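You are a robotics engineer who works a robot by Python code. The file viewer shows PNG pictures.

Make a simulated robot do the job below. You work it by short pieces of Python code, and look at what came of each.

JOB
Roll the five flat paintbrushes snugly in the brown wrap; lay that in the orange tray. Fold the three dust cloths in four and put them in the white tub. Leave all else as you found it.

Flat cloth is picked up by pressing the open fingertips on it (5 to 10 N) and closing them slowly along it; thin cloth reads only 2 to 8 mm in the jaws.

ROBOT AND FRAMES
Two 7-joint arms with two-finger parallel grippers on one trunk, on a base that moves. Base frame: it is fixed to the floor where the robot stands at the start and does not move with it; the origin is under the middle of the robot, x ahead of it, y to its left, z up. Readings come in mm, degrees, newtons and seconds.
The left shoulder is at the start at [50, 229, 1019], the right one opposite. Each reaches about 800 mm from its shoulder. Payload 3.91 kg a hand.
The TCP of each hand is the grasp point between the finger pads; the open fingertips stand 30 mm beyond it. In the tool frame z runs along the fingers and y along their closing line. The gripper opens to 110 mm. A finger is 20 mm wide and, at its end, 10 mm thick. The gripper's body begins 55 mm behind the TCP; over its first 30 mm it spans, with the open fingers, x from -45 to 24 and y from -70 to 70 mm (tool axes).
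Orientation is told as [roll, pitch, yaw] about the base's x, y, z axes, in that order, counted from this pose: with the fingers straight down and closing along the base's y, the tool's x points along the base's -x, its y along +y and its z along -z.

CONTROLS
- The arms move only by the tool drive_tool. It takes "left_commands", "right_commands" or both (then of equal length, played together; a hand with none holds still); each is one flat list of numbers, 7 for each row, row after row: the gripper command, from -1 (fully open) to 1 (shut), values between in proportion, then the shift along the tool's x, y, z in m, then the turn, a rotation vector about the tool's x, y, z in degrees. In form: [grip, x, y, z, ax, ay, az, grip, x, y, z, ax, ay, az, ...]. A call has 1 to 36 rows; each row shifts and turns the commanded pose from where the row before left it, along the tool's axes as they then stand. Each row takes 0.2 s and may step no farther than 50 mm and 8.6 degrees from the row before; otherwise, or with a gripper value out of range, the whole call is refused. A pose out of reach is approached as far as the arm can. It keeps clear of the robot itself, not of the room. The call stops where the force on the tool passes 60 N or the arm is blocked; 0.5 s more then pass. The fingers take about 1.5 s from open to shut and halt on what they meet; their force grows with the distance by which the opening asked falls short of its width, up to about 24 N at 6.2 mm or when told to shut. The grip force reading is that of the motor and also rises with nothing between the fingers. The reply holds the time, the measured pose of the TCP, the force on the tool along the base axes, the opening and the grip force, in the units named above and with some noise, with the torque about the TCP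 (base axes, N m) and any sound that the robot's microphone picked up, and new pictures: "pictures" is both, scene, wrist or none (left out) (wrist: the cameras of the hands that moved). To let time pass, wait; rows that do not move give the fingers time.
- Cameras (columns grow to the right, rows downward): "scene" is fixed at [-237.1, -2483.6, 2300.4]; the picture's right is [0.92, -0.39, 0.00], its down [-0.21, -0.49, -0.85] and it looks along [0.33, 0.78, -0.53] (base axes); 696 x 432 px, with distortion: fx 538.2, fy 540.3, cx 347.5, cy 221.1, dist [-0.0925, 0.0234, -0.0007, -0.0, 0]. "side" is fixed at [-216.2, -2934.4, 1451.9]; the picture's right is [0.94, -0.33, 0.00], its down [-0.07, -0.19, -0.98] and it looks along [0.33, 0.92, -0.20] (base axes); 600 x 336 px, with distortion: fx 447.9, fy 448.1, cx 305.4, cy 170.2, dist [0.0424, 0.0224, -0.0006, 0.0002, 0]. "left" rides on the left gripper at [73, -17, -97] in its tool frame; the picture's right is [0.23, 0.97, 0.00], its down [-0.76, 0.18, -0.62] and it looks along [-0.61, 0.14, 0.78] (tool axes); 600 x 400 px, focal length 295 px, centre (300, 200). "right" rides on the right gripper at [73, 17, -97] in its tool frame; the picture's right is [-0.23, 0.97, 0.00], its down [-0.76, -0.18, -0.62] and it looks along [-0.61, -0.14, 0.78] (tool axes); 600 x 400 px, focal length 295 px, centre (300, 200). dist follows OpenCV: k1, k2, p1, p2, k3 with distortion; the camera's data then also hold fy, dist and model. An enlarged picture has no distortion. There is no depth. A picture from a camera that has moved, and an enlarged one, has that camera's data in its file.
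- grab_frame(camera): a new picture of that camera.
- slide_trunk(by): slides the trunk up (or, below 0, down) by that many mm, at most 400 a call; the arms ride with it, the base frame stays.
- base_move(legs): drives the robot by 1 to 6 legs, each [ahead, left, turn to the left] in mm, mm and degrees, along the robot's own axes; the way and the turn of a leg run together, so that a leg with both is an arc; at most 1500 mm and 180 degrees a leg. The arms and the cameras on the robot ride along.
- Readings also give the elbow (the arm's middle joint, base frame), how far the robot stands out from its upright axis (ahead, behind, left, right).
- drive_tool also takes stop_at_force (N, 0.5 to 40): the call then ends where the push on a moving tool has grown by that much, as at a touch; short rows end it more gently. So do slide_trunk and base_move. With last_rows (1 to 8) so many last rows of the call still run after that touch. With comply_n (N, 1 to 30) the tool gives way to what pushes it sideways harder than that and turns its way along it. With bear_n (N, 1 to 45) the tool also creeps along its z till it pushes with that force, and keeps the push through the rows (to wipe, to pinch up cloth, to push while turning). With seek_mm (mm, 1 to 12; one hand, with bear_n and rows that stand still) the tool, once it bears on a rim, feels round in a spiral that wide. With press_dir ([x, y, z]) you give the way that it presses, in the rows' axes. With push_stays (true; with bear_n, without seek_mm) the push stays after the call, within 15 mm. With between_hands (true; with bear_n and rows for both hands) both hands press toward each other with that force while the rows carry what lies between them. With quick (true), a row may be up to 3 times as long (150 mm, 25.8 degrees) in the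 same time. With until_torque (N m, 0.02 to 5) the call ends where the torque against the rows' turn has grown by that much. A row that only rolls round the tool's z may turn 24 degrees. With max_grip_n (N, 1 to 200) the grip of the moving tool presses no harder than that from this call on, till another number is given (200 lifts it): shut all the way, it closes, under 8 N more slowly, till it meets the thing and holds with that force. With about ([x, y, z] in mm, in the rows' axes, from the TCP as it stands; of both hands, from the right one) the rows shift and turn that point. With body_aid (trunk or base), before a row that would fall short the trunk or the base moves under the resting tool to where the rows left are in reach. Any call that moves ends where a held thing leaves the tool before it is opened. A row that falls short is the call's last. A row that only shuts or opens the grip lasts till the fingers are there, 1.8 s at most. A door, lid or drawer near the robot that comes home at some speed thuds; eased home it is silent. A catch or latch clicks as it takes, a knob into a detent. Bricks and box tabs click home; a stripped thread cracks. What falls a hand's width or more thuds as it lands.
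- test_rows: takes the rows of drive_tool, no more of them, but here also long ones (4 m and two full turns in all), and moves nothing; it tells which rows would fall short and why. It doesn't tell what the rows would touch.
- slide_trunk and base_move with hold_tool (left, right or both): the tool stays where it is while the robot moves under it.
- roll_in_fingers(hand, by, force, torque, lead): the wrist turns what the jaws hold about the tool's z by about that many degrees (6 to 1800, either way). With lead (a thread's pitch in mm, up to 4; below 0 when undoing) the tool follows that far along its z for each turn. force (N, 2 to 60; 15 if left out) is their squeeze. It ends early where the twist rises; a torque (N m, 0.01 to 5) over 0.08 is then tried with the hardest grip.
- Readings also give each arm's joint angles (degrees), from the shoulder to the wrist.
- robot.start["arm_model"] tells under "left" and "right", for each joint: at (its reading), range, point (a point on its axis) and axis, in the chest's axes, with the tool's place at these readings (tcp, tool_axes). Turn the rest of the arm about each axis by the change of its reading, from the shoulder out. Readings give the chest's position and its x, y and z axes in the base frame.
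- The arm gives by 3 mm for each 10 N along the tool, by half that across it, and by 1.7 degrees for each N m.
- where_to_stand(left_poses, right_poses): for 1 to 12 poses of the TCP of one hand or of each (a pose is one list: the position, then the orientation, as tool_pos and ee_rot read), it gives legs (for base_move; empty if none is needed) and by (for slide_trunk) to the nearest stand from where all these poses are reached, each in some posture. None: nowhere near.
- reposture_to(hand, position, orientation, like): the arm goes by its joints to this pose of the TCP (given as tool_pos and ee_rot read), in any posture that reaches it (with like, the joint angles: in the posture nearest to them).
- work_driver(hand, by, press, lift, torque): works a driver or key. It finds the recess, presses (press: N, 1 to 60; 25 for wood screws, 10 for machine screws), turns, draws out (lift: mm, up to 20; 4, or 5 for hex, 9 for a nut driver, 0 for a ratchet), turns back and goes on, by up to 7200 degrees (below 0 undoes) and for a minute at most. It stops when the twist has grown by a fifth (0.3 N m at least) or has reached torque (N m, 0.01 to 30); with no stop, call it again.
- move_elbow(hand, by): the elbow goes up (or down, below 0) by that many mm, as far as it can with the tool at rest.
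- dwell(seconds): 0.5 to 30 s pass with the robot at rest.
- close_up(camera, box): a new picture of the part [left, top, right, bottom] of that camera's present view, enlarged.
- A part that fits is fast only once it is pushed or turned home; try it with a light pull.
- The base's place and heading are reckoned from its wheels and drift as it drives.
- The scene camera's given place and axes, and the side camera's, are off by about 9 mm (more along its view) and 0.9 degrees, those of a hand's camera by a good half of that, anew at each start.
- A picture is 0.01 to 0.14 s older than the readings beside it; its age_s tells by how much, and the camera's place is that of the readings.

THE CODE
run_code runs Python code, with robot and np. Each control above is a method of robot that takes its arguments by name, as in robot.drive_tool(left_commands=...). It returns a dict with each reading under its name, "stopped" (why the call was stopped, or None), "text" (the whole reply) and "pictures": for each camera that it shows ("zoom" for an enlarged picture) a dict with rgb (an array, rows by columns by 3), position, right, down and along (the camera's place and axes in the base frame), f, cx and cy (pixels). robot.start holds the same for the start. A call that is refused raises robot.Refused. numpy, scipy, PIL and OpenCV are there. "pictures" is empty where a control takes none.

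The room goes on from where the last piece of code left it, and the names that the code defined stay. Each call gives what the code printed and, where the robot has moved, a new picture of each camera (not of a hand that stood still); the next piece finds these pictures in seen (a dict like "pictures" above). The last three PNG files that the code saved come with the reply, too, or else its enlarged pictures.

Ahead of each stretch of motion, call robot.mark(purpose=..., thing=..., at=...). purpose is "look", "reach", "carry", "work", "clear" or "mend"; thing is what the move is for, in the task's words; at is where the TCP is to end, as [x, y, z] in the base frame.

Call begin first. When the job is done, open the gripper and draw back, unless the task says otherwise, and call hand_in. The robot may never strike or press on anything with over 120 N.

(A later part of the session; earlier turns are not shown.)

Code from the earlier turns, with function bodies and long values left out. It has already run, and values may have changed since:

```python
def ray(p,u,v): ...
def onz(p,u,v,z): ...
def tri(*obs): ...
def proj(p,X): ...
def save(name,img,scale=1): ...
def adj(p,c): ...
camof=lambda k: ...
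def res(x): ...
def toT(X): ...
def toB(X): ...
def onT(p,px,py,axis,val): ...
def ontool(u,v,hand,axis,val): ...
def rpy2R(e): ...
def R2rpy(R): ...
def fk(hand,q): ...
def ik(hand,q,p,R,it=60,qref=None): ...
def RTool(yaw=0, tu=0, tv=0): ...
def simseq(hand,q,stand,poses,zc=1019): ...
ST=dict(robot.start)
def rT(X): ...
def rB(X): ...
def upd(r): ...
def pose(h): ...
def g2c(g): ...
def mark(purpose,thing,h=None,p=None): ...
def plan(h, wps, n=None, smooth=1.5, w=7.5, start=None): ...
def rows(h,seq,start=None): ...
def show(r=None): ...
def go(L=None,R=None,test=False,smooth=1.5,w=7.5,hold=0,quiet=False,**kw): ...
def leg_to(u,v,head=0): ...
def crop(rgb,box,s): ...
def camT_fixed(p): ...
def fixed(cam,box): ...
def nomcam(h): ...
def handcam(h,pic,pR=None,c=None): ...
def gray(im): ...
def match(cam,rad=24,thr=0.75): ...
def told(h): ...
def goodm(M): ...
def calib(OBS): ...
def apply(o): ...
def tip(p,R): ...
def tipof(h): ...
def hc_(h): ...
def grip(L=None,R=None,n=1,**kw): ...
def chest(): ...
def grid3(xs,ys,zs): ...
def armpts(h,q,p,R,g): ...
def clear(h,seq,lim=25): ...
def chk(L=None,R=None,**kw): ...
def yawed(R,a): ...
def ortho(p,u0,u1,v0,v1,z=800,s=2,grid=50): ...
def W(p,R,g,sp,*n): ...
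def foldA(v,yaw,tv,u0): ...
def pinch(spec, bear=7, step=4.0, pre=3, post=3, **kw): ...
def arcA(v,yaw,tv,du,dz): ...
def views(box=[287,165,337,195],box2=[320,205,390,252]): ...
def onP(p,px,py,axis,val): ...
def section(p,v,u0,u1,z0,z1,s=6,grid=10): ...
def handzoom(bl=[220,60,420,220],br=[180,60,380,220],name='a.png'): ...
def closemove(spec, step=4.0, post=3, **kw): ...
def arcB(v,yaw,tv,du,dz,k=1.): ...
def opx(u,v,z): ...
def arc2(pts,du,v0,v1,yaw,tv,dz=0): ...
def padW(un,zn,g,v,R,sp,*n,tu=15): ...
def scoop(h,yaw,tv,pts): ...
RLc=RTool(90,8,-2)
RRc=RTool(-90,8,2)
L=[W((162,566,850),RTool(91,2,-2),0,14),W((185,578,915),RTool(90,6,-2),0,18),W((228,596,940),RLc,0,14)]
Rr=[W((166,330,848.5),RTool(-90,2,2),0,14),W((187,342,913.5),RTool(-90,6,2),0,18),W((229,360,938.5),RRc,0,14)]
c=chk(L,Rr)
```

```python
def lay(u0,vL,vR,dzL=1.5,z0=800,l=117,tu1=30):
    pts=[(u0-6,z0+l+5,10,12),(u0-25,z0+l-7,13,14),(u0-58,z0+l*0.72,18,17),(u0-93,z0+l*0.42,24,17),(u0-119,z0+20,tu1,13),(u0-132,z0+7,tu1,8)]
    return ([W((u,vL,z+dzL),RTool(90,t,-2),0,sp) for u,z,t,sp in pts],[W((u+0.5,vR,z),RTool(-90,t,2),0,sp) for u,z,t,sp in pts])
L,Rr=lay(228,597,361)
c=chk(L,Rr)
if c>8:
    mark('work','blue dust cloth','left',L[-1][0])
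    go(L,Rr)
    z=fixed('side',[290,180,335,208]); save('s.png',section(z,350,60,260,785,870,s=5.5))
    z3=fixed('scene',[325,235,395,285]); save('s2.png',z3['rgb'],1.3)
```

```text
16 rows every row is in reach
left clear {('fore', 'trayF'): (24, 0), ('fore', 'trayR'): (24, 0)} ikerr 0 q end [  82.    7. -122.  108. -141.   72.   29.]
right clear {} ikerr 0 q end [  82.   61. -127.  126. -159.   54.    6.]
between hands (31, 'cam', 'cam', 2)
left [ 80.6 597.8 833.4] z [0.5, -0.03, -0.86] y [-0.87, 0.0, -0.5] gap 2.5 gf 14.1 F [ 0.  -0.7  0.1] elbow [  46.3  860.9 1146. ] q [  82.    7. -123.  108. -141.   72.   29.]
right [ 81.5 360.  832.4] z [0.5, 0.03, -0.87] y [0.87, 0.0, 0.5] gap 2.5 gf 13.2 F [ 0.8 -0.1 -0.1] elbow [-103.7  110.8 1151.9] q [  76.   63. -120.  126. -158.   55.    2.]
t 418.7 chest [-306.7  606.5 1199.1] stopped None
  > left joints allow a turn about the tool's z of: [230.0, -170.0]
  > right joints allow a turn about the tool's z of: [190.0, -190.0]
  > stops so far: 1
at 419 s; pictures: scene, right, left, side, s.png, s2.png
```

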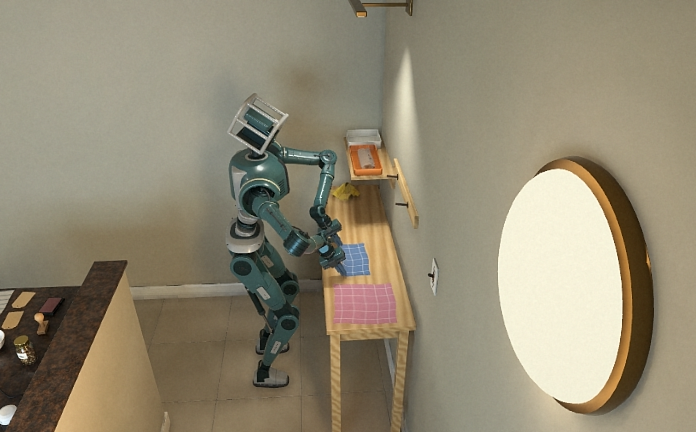

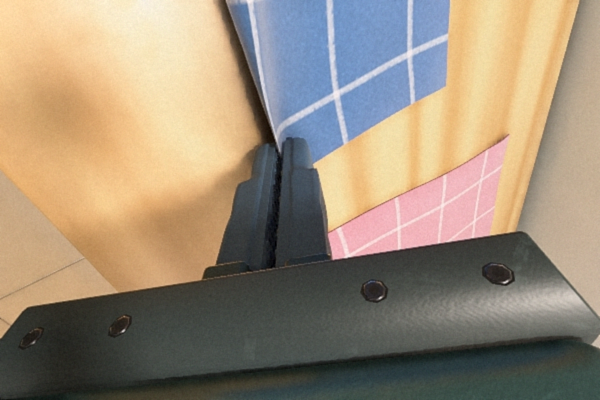

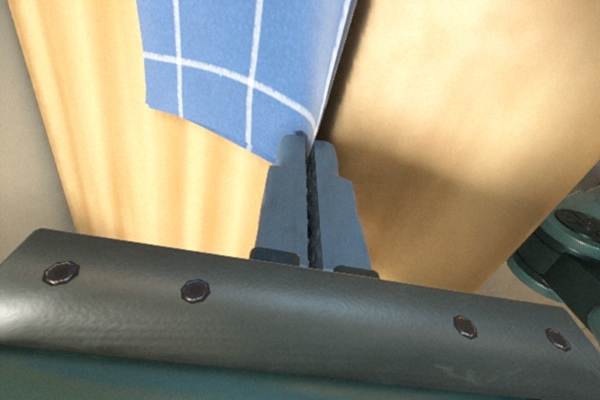

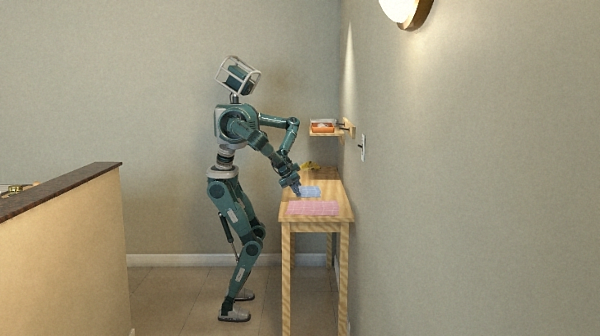

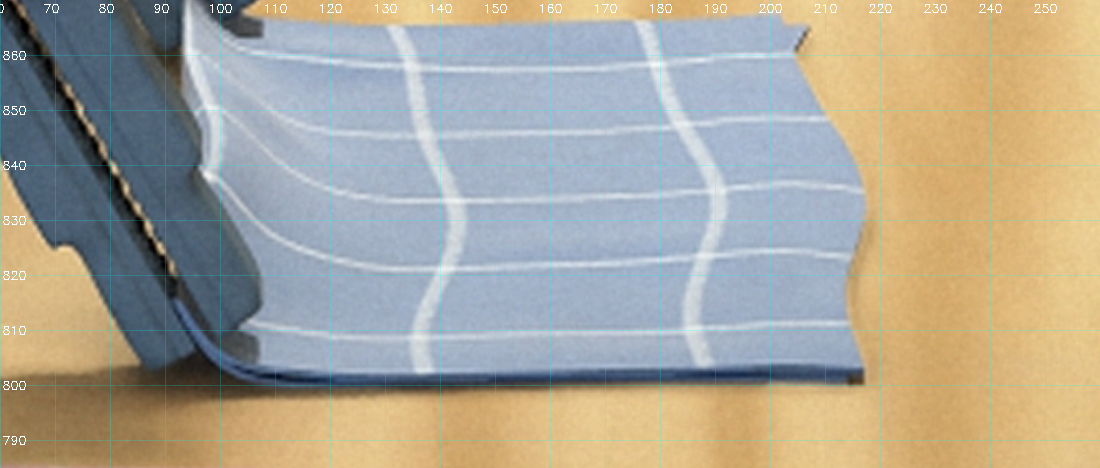

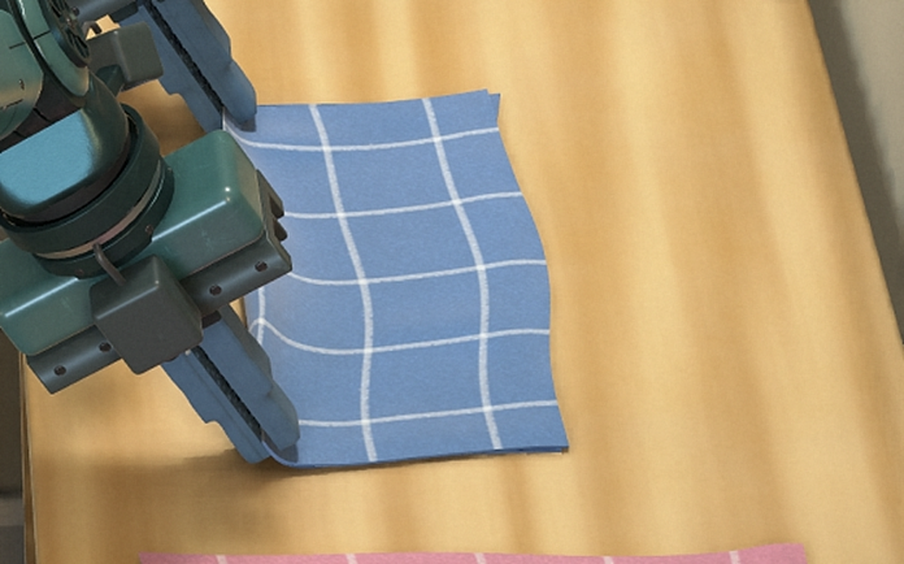

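```python
RL0=RTool(0,0,0)
L=[W((90,597,812),RTool(90,30,-2),15,3,2),W((76,597,816),RTool(90,28,-2),20,8),W((80,585,850),RTool(80,20,-2),26,16),W((125,510,862),RTool(30,5,0),34,22),W((149,478,835),RL0,38,14)]
Rr=[W((90.5,361,810.5),RTool(-90,30,2),15,3,2),W((76,361,815),RTool(-90,28,2),20,8),W((78,335,850),RTool(-90,20,2),26,16),W((100,230,890),RTool(-90,8,2),30,22)]
c=chk(L,Rr)
if c>8:
    mark('reach','blue dust cloth','left',tip((149,478,804),RL0))
    go(L,Rr)
    cl=hc_('left')
    z3=fixed('scene',[325,235,395,285])
    save('b.png',np.hstack([ortho(cl,50,250,330,630,z=803,s=2.6,grid=20),ortho(z3,50,250,330,630,z=803,s=2.6,grid=20)]))
    z=fixed('side',[290,180,335,208]); save('s.png',section(z,350,60,260,785,870,s=5.5))
```

```text
19 rows every row is in reach
left clear {} ikerr 0 q end [  82.  -15. -110.   55.  -86.   71. -110.]
right clear {} ikerr 0 q end [  99.   80. -118.  113.  -99.   64.  -54.]
between hands (15, 'cam', 'cam', 9)
left [149.1 478.6 865. ] z [0.0, -0.0, -1.0] y [-0.0, 1.0, -0.0] gap 36.6 gf 0.1 F [-0.1 -0.4  0. ] elbow [  33.4  742.6 1152.1] q [  82.  -14. -110.   55.  -86.   70. -110.]
right [ 95.5 229.3 920. ] z [0.14, 0.03, -0.99] y [0.99, 0.0, 0.14] gap 29.1 gf 0.1 F [ 0.2 -0.   0.2] elbow [-180.    76.7 1197.9] q [  96.   80. -114.  113. -100.   65.  -55.]
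t 423.0 chest [-306.8  606.6 1199.6] stopped None
  > left joints allow a turn about the tool's z of: [60.0, -280.0]
  > right joints allow a turn about the tool's z of: [220.0, -110.0]
  > stops so far: 1
at 423 s; pictures: scene, right, left, side, b.png, s.png
```

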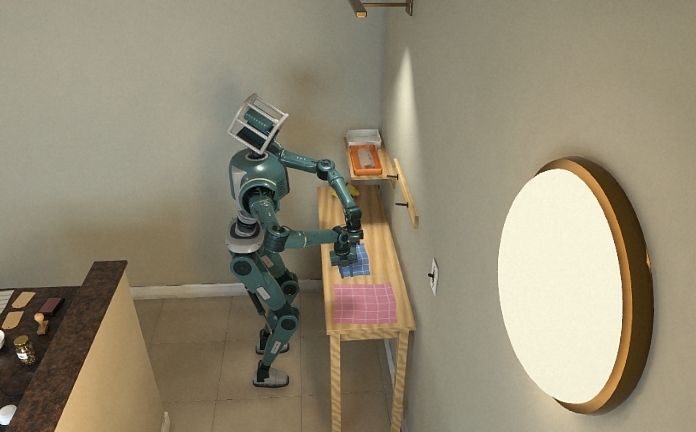

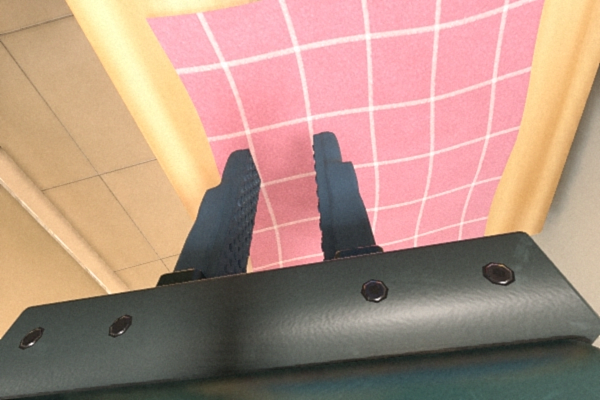

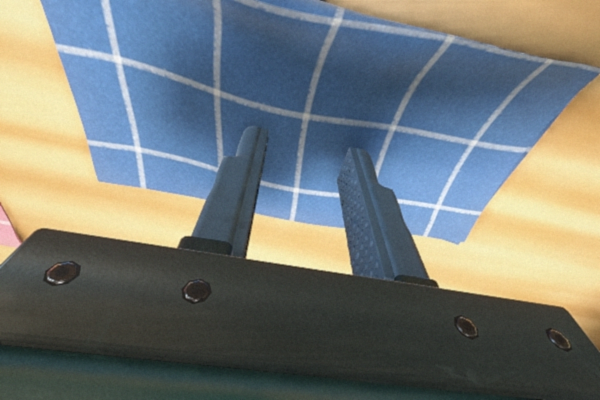

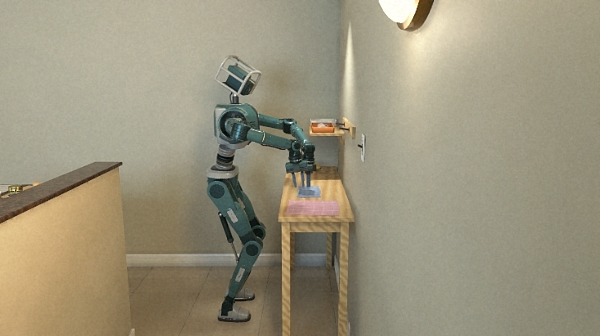

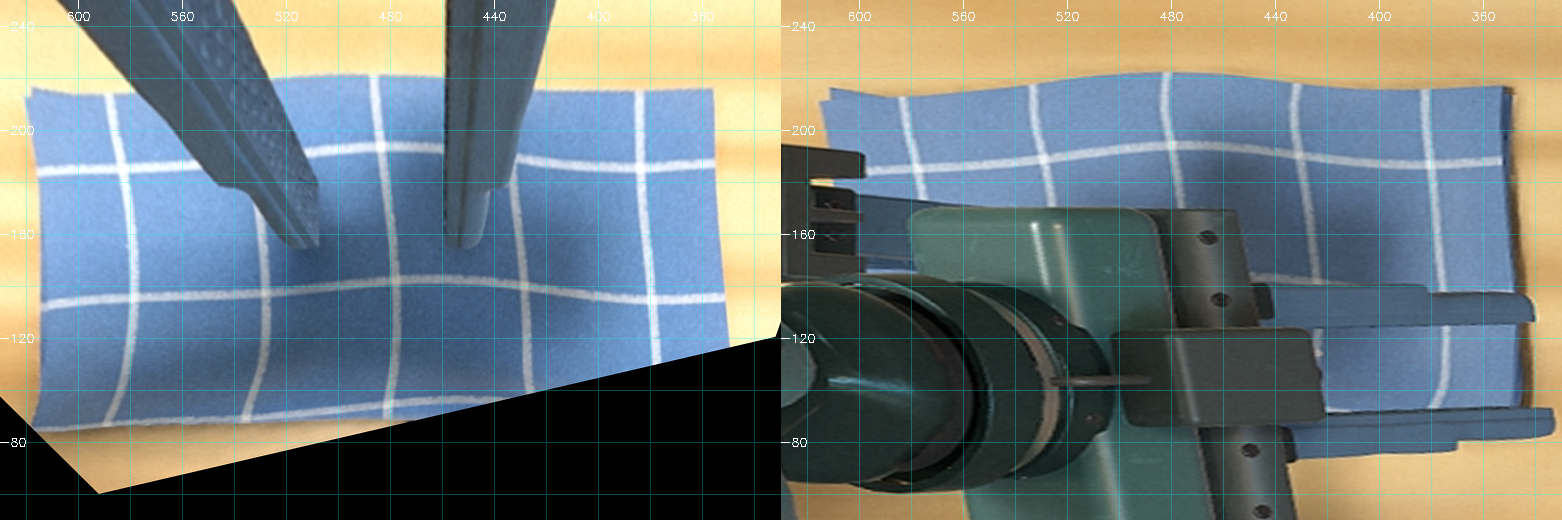

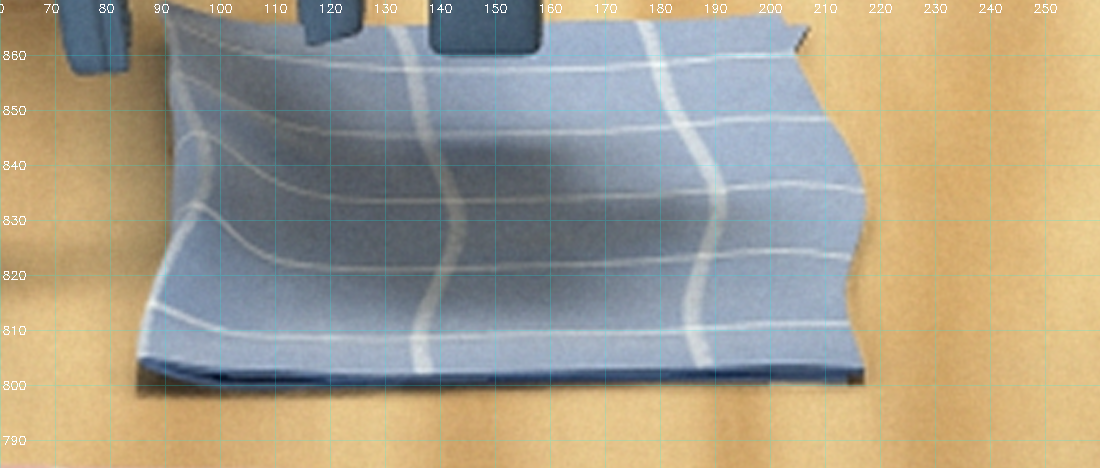

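```python
go([W((150,483,814),RL0,36,10),W((150,483,803.5),RL0,36,6)],None,stop_at_force=6,quiet=True); print(tipof('left'),ST['left_contact_force'])
mark('work','blue dust cloth','left',tip((150,483,803),RL0))
pinch({'left':None},bear=8,max_grip_n=16,pre=3,post=2)
cl=hc_('left')
save('b.png',ortho(cl,50,250,330,630,z=803,s=3,grid=20))
z=fixed('side',[290,180,335,208]); save('s.png',section(z,480,60,260,770,870,s=5.5))
```

```text
[150.4 483.  803.6] [0.0, -0.5, 0.0]
left [150.7 482.1 831.3] z [-0.0, -0.0, -1.0] y [0.0, 1.0, -0.0] gap 2.2 gf 14.1 F [ 0.7 -0.9  7.8] elbow [  27.   736.3 1130. ] q [  78.  -16. -112.   50.  -87.   68. -113.]
right [ 95.2 229.4 920.3] z [0.14, 0.03, -0.99] y [0.99, 0.0, 0.14] gap 29.1 gf 0.0 F [0.2 0.1 0. ] elbow [-180.    76.7 1197.9] q [  96.   80. -114.  113. -100.   65.  -55.]
t 429.6 chest [-307.2  606.8 1199.6] stopped None
  > left joints allow a turn about the tool's z of: [60.0, -280.0]
  > stops so far: 1
left tip [150.7 482.1 801.3]
at 430 s; pictures: scene, left, side, b.png, s.png
```

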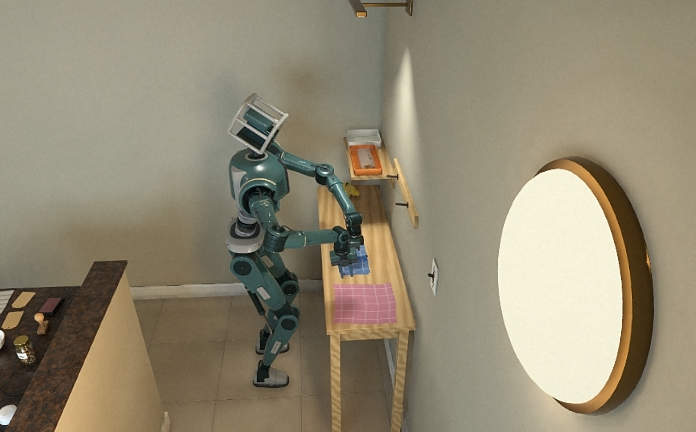

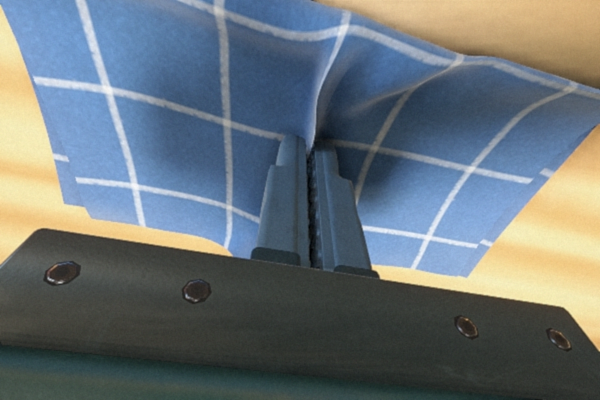

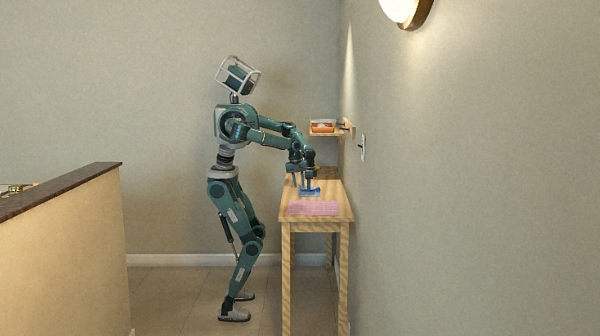

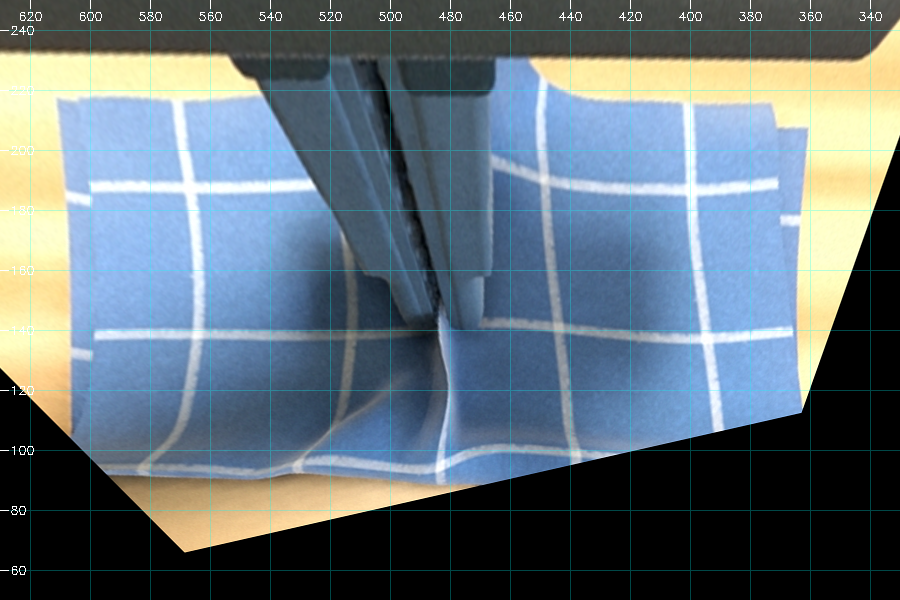

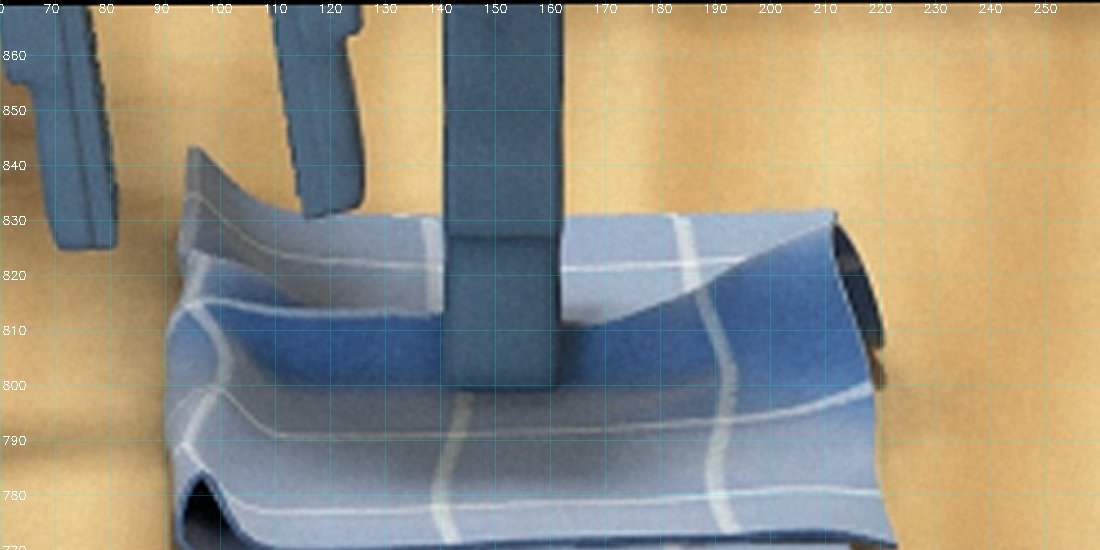

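```python
go([W((150,483,850),RL0,0,10)],None)
cl=hc_('left')
z=fixed('side',[290,172,335,208]); save('s.png',section(z,480,60,260,765,890,s=5.5))
z3=fixed('scene',[325,235,395,285]); save('s2.png',z3['rgb'],1.3)
```

```text
left [149.5 483.5 876.9] z [-0.0, 0.01, -1.0] y [0.0, 1.0, 0.01] gap 2.2 gf 14.6 F [ 0.1 -0.4  0. ] elbow [  35.9  747.8 1159. ] q [  83.  -14. -109.   57.  -86.   72. -110.]
right [ 95.5 229.1 920.1] z [0.14, 0.03, -0.99] y [0.99, 0.0, 0.14] gap 29.1 gf 0.1 F [ 0.3 -0.3  0. ] elbow [-180.    76.7 1197.9] q [  96.   80. -114.  113. -100.   65.  -55.]
t 431.4 chest [-306.8  606.6 1199.6] stopped None
  > left joints allow a turn about the tool's z of: [60.0, -280.0]
  > stops so far: 1
at 431 s; pictures: scene, left, side, s.png, s2.png
```

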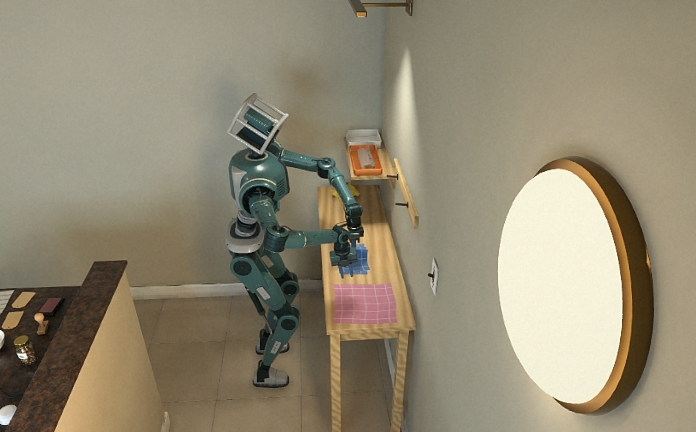

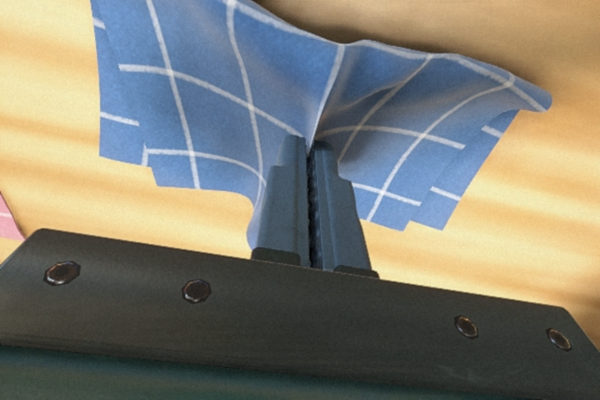

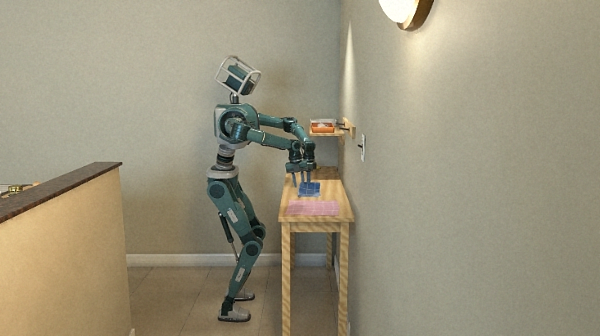

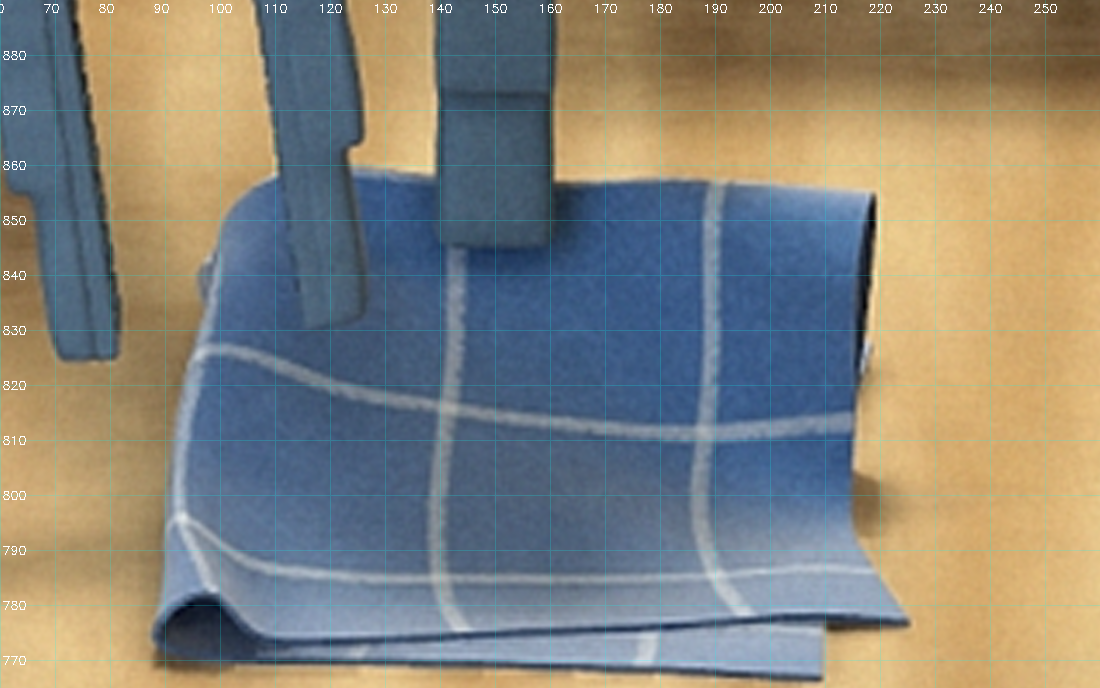

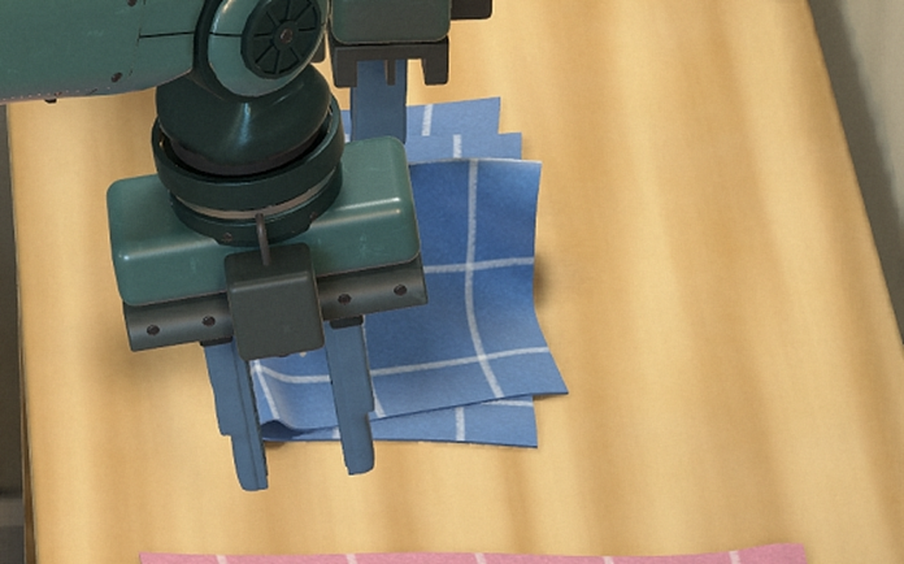

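```python
mark('mend','blue dust cloth','left',tip((150,483,803),RL0))
go([W((150,483,812),RL0,0,10),W((150,483,802.6),RL0,0,5)],None,quiet=True); print(tipof('left'),ST['left_contact_force'])
z=fixed('side',[290,172,335,208]); save('s.png',section(z,480,60,260,765,890,s=5.5))
go([W((150,483,802.6),RL0,38,5,6)],None,quiet=True); print(tipof('left'),ST['left_contact_force'],ST['left_finger_gap'])
cl=hc_('left')
save('b.png',ortho(cl,50,250,330,630,z=803,s=3,grid=20))
z=fixed('side',[290,172,335,208]); save('s2.png',section(z,480,60,260,765,890,s=5.5))
```

```text
[150.7 482.8 802.3] [0.0, -0.5, 0.2]
[150.5 483.5 802.2] [-0.1, -0.6, -0.2] 36.0
at 450 s; pictures: scene, left, side, s.png, b.png, s2.png
```

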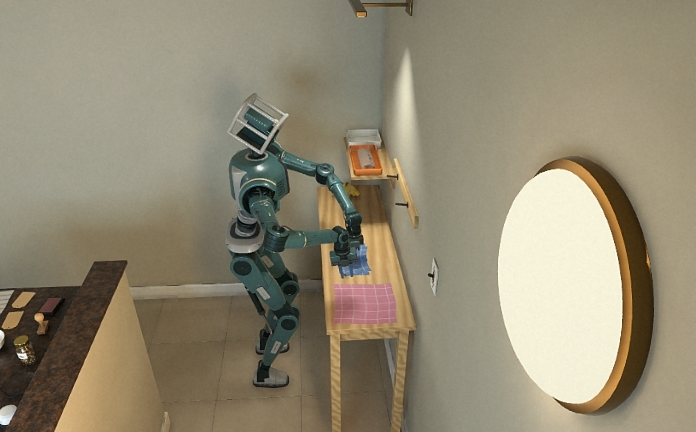

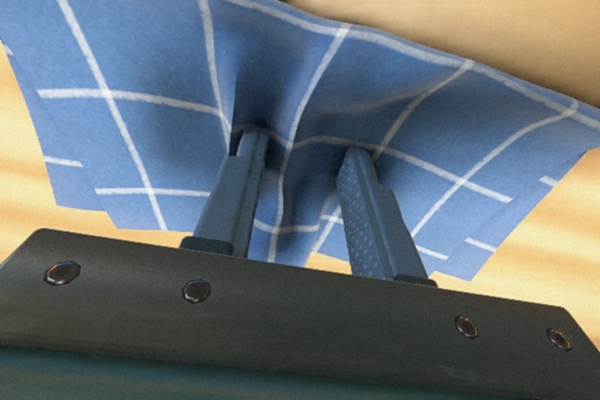

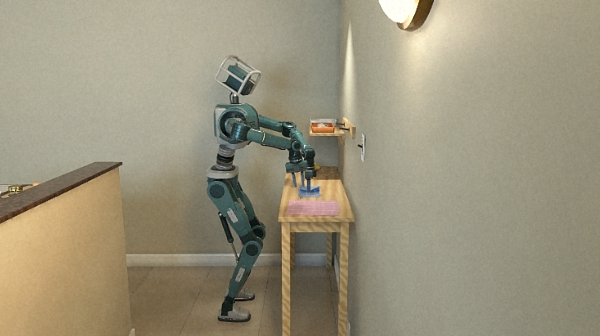

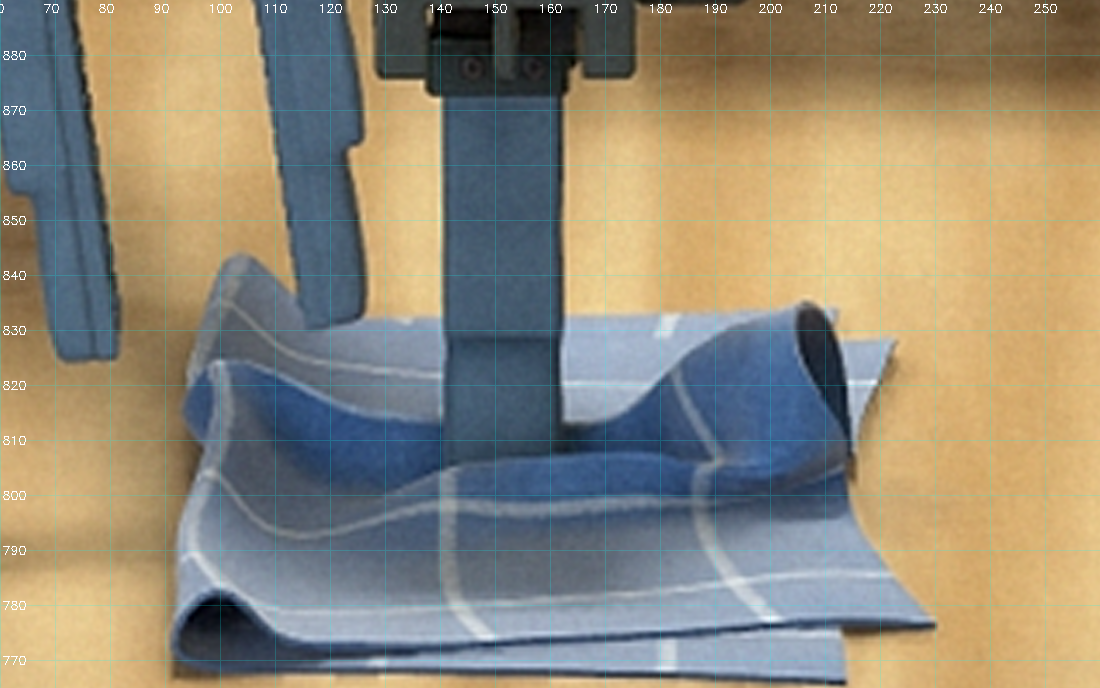

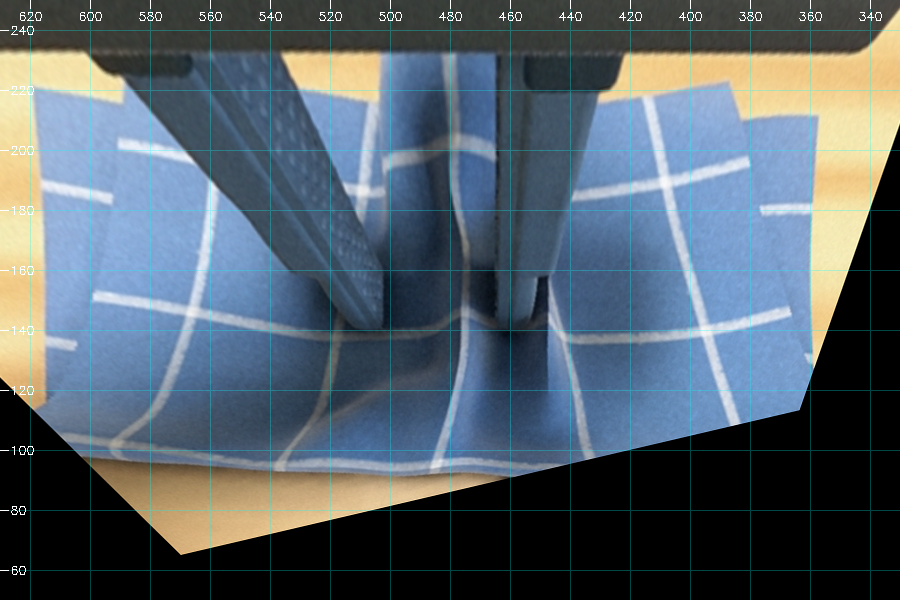

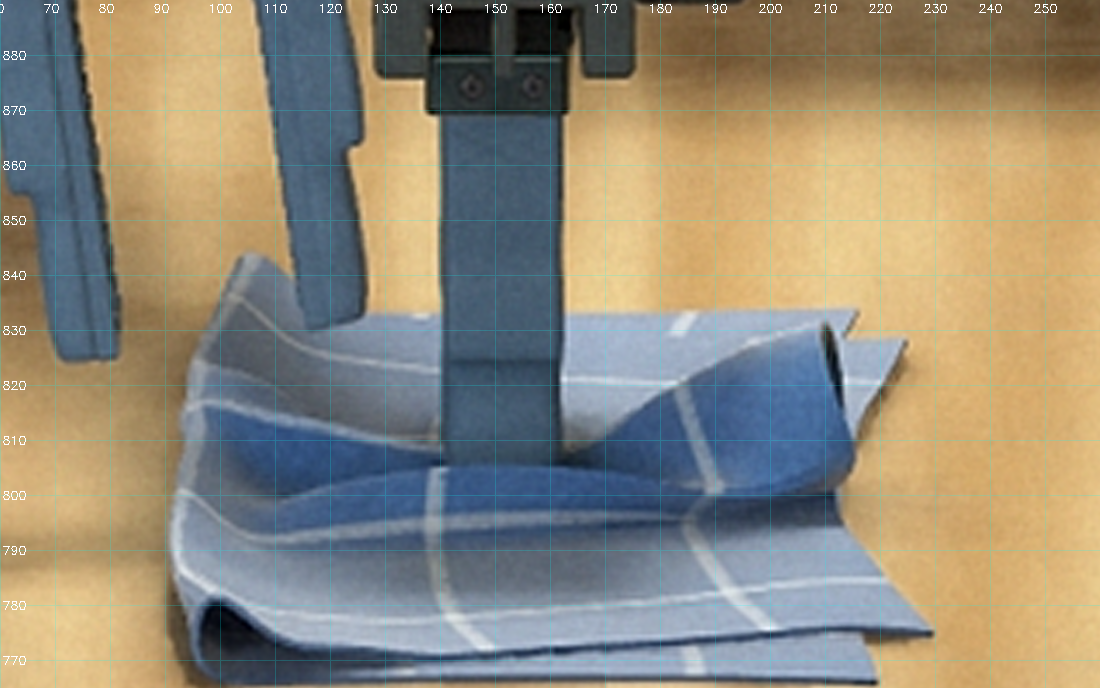

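```python
RL0=RTool(0,0,-3); RRc=RTool(-90,0,6)
L=[W((150,483,820),RTool(0,0,0),40,10),W((160,505,850),RL0,30,18),W((190,568,835),RL0,12,18),W((193,573,808),RL0,12,9)]
Rr=[W((150,300,870),RTool(-90,4,6),14,14,5),W((192,388,835),RRc,12,18),W((195,393,807),RRc,12,9)]
c=chk(L,Rr)
if c>8:
    mark('mend','blue dust cloth','left',tip((193,573,802),RL0))
    go(L,Rr,quiet=True)
    cl=hc_('left');cr=hc_('right')
    save('b.png',np.hstack([ortho(cl,70,250,450,640,z=802,s=3.5,grid=20),ortho(cr,70,250,330,520,z=802,s=3.5,grid=20)]))
    show()
```

```text
17 rows every row is in reach
left clear {('fore', 'shelf'): (13, 16)} ikerr 0 q end [  81.    1. -111.   62.  -87.   64. -118.]
right clear {} ikerr 0 q end [  83.   41. -112.   84.  -88.   59.  -47.]
between hands (38, 'body', 'cam', 16)
left [192.1 574.3 836.9] z [-0.0, -0.05, -1.0] y [-0.0, 1.0, -0.05] gap 11.8 gf 0.0 F [ 0.1 -0.4  0.2] elbow [  45.3  822.6 1139.9] q [  80.    0. -110.   61.  -88.   65. -119.]
right [195.1 389.6 836.9] z [0.0, 0.11, -0.99] y [1.0, -0.0, 0.0] gap 11.2 gf 0.1 F [ 0.1 -0.2 -0.4] elbow [ -10.   191.8 1160. ] q [  82.   41. -110.   84.  -89.   59.  -47.]
t 453.7 chest [-306.8  606.7 1201.6] stopped None
at 454 s; pictures: scene, right, left, side, b.png
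```

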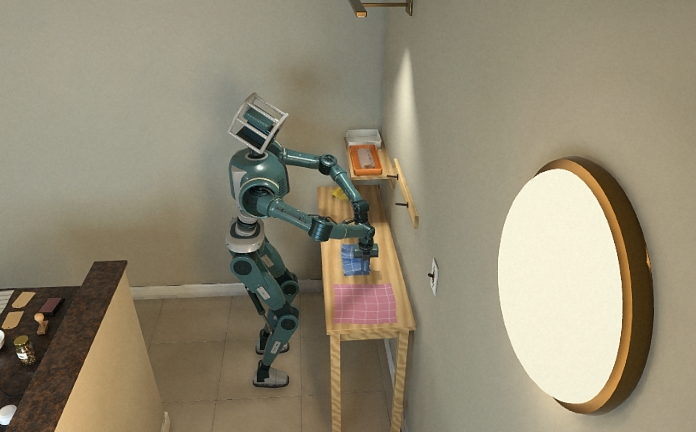

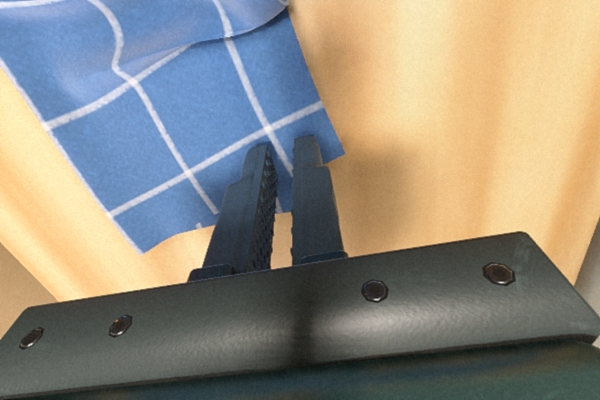

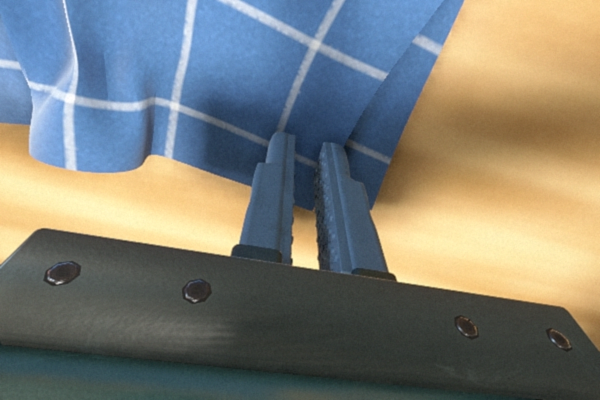

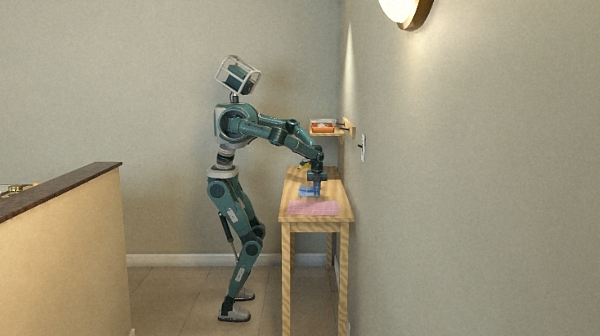

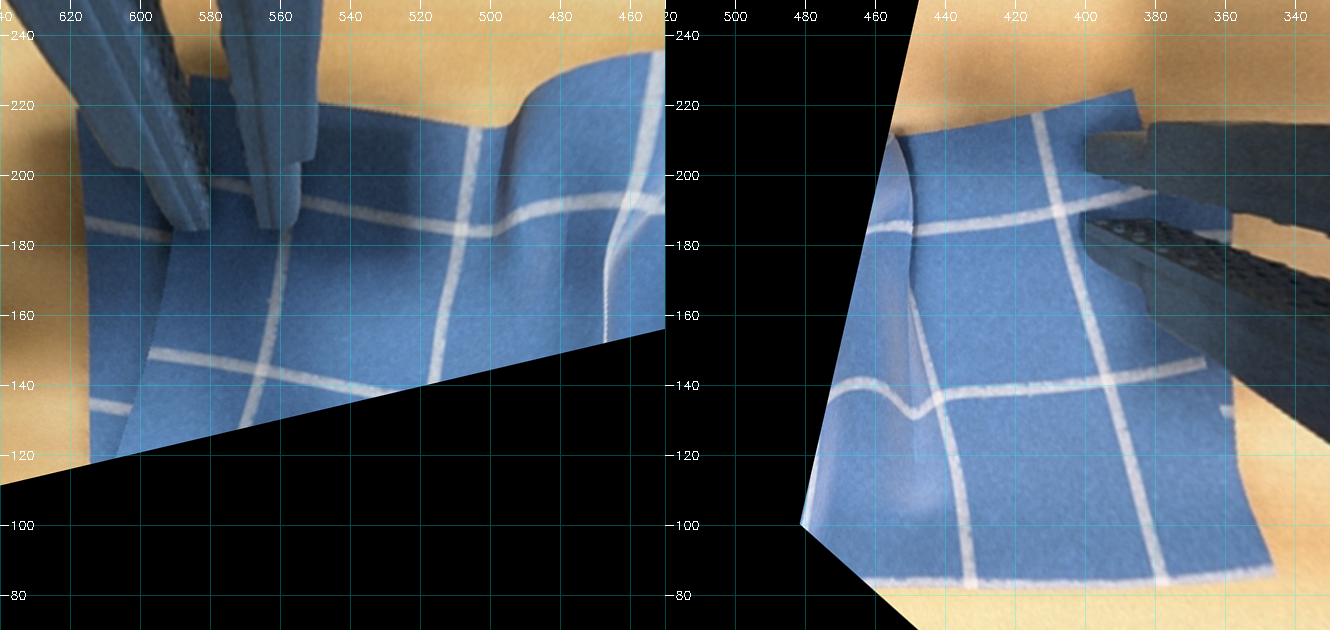

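```python
go([W((193,573,800.6),RL0,12,3)],[W((195,393,799.6),RRc,12,3)],stop_at_force=6,quiet=True); print(tipof('left'),tipof('right'),ST['left_contact_force'],ST['right_contact_force'])
zl_,zr_=tipof('left')[2],tipof('right')[2]
go([W((186,597,zl_),RL0,12,4)],[W((185,369,zr_),RRc,12,4)],stop_at_force=9)
cl=hc_('left');cr=hc_('right')
save('b.png',np.hstack([ortho(cl,70,250,450,640,z=802,s=3.5,grid=20),ortho(cr,70,250,330,520,z=802,s=3.5,grid=20)]))
```

```text
[193.2 572.6 802.3] [195.7 392.3 801. ] [-0.3, -0.3, 2.7] [-0.1, -0.1, 2.0]
left [186.  597.  832.4] z [0.0, -0.06, -1.0] y [0.0, 1.0, -0.06] gap 11.5 gf 0.0 F [ 0.9 -2.9  4.9] elbow [  45.2  847.8 1142. ] q [  80.    5. -111.   67.  -89.   63. -118.]
right [184.6 367.  830.6] z [0.0, 0.1, -0.99] y [1.0, -0.0, 0.0] gap 11.2 gf 0.0 F [0.9 1.1 2.6] elbow [ -21.9  177.5 1159. ] q [  81.   44. -111.   86.  -90.   58.  -48.]
t 457.2 chest [-307.2  606.8 1201.6] stopped None
  > left joints allow a turn about the tool's z of: [50.0, -290.0]
  > right joints allow a turn about the tool's z of: [220.0, -120.0]
  > stops so far: 1
at 457 s; pictures: scene, right, left, side, b.png
```

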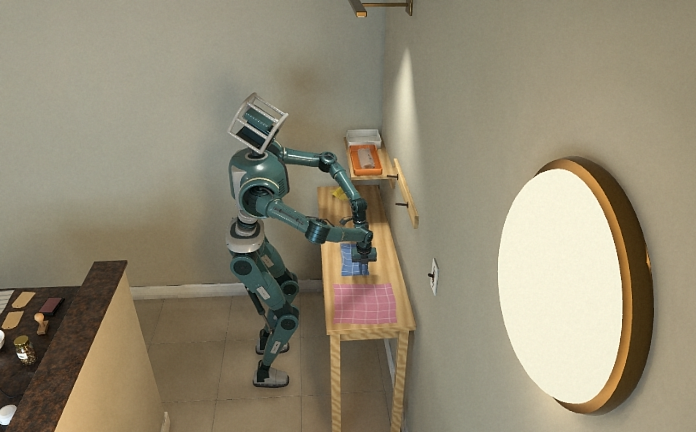

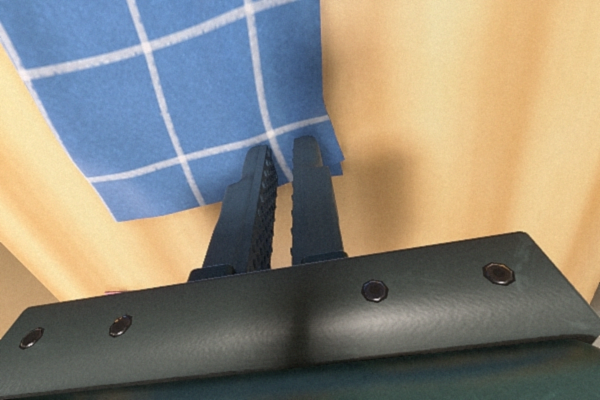

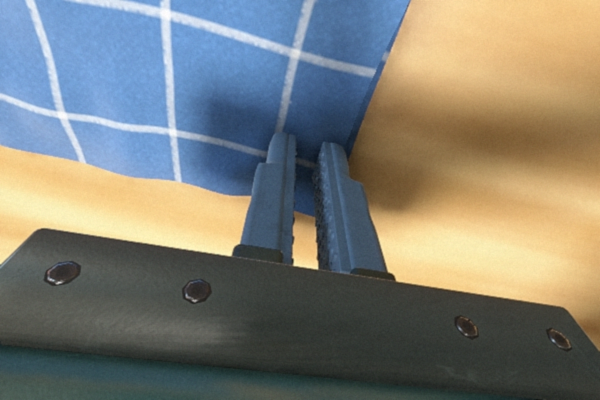

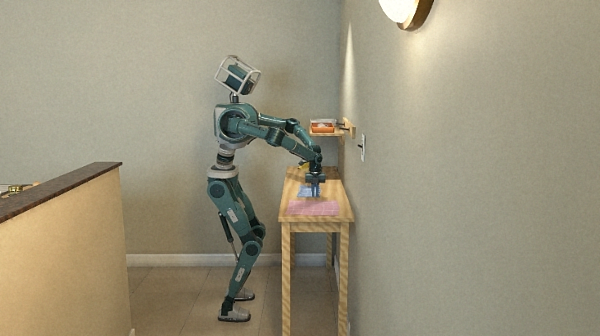

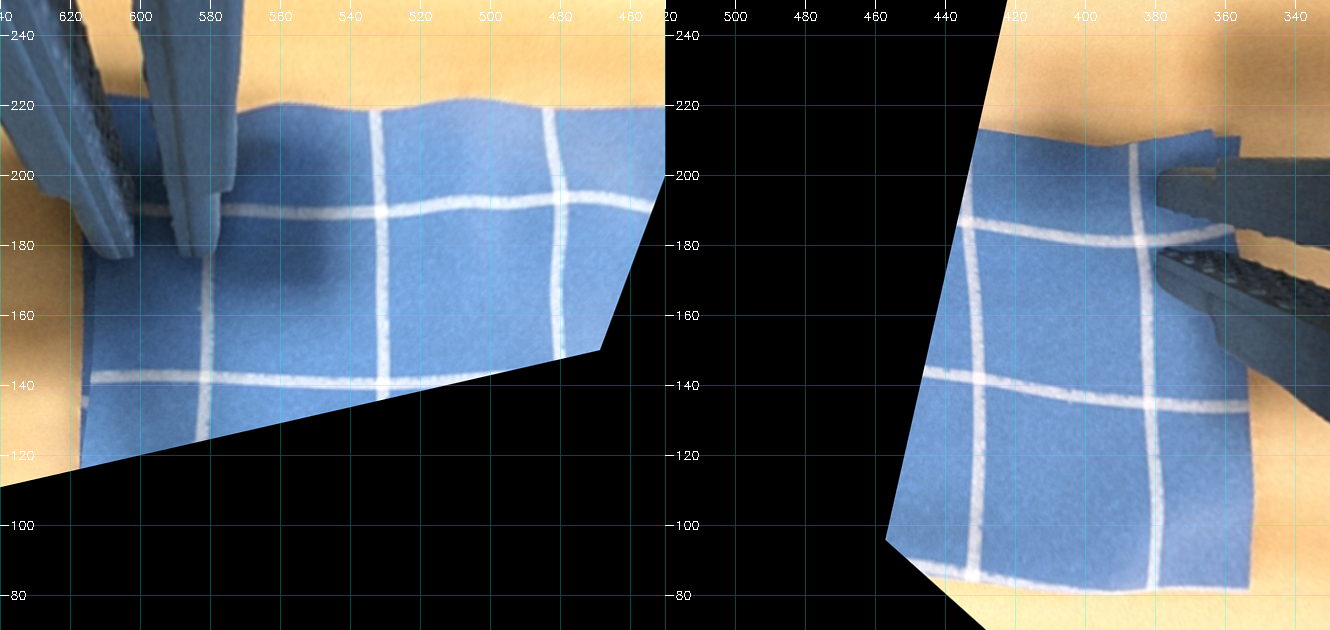

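```python
RL0=RTool(0,0,0)
L=[W((186,597,816),RTool(0,0,-3),12,8),W((170,550,838),RL0,45,18),W((142,488,830),RL0,66,18),W((140,485,810),RL0,66,9)]
Rr=[W((185,369,816),RRc,12,8),W((170,320,850),RTool(-90,2,4),20,20),W((130,200,900),RTool(-90,6,2),30,24)]
c=chk(L,Rr)
if c>8:
    mark('reach','blue dust cloth','left',tip((140,485,802),RL0))
    go(L,Rr,quiet=True)
    cl=hc_('left')
    save('b.png',ortho(cl,50,250,330,630,z=803,s=3,grid=20))
    show()
```

```text
13 rows every row is in reach
left clear {('fore', 'shelf'): (4, 1)} ikerr 0 q end [  79.  -14. -111.   56.  -89.   69. -109.]
right clear {} ikerr 0 q end [  95.   76. -111.  102.  -93.   68.  -63.]
between hands (72, 'body', 'cam', 5)
at 457 s; pictures: scene, side
```

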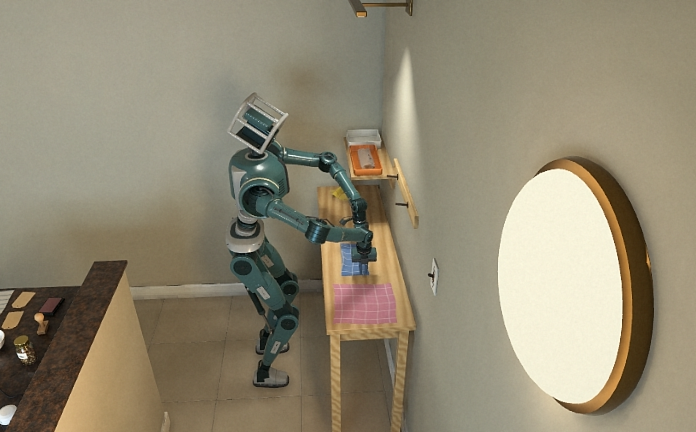

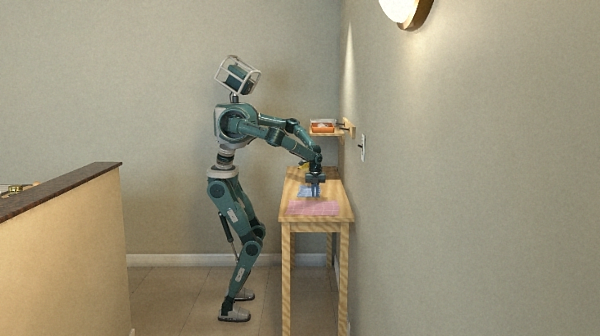

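```python
z3=fixed('scene',[315,140,385,215]); save('s2.png',z3['rgb'],1.3)
L=[W((185.5,596.5,814),RTool(0,4,1),12,6),W((170,550,836),RTool(0,2,0),45,18),W((142,488,830),RL0,66,18),W((140,485,810),RL0,66,9)]
c=chk(L,Rr)
if c>4:
    mark('reach','blue dust cloth','left',tip((140,485,802),RL0))
    go(L,Rr,quiet=True)
    cl=hc_('left')
    save('b.png',ortho(cl,50,250,330,630,z=803,s=3,grid=20))
    show()
```

```text
13 rows every row is in reach
left clear {('fore', 'shelf'): (7, 0)} ikerr 0 q end [  79.  -14. -111.   56.  -89.   69. -109.]
right clear {} ikerr 0 q end [  95.   76. -111.  102.  -93.   68.  -63.]
between hands (73, 'body', 'cam', 4)
left [139.8 487.2 838.1] z [0.01, 0.01, -1.0] y [-0.0, 1.0, 0.01] gap 65.7 gf 0.0 F [ 0.2 -0.7  0.2] elbow [  32.3  749.6 1135.1] q [  79.  -13. -111.   57.  -90.   69. -108.]
right [128.5 198.7 929.5] z [0.1, 0.04, -0.99] y [0.99, 0.0, 0.1] gap 30.7 gf 0.0 F [ 0.1 -0.4 -0.4] elbow [-160.4   82.  1200. ] q [  95.   76. -111.  102.  -93.   68.  -64.]
t 460.4 chest [-306.8  606.8 1198.7] stopped None
at 460 s; pictures: scene, right, left, side, s2.png, b.png
```

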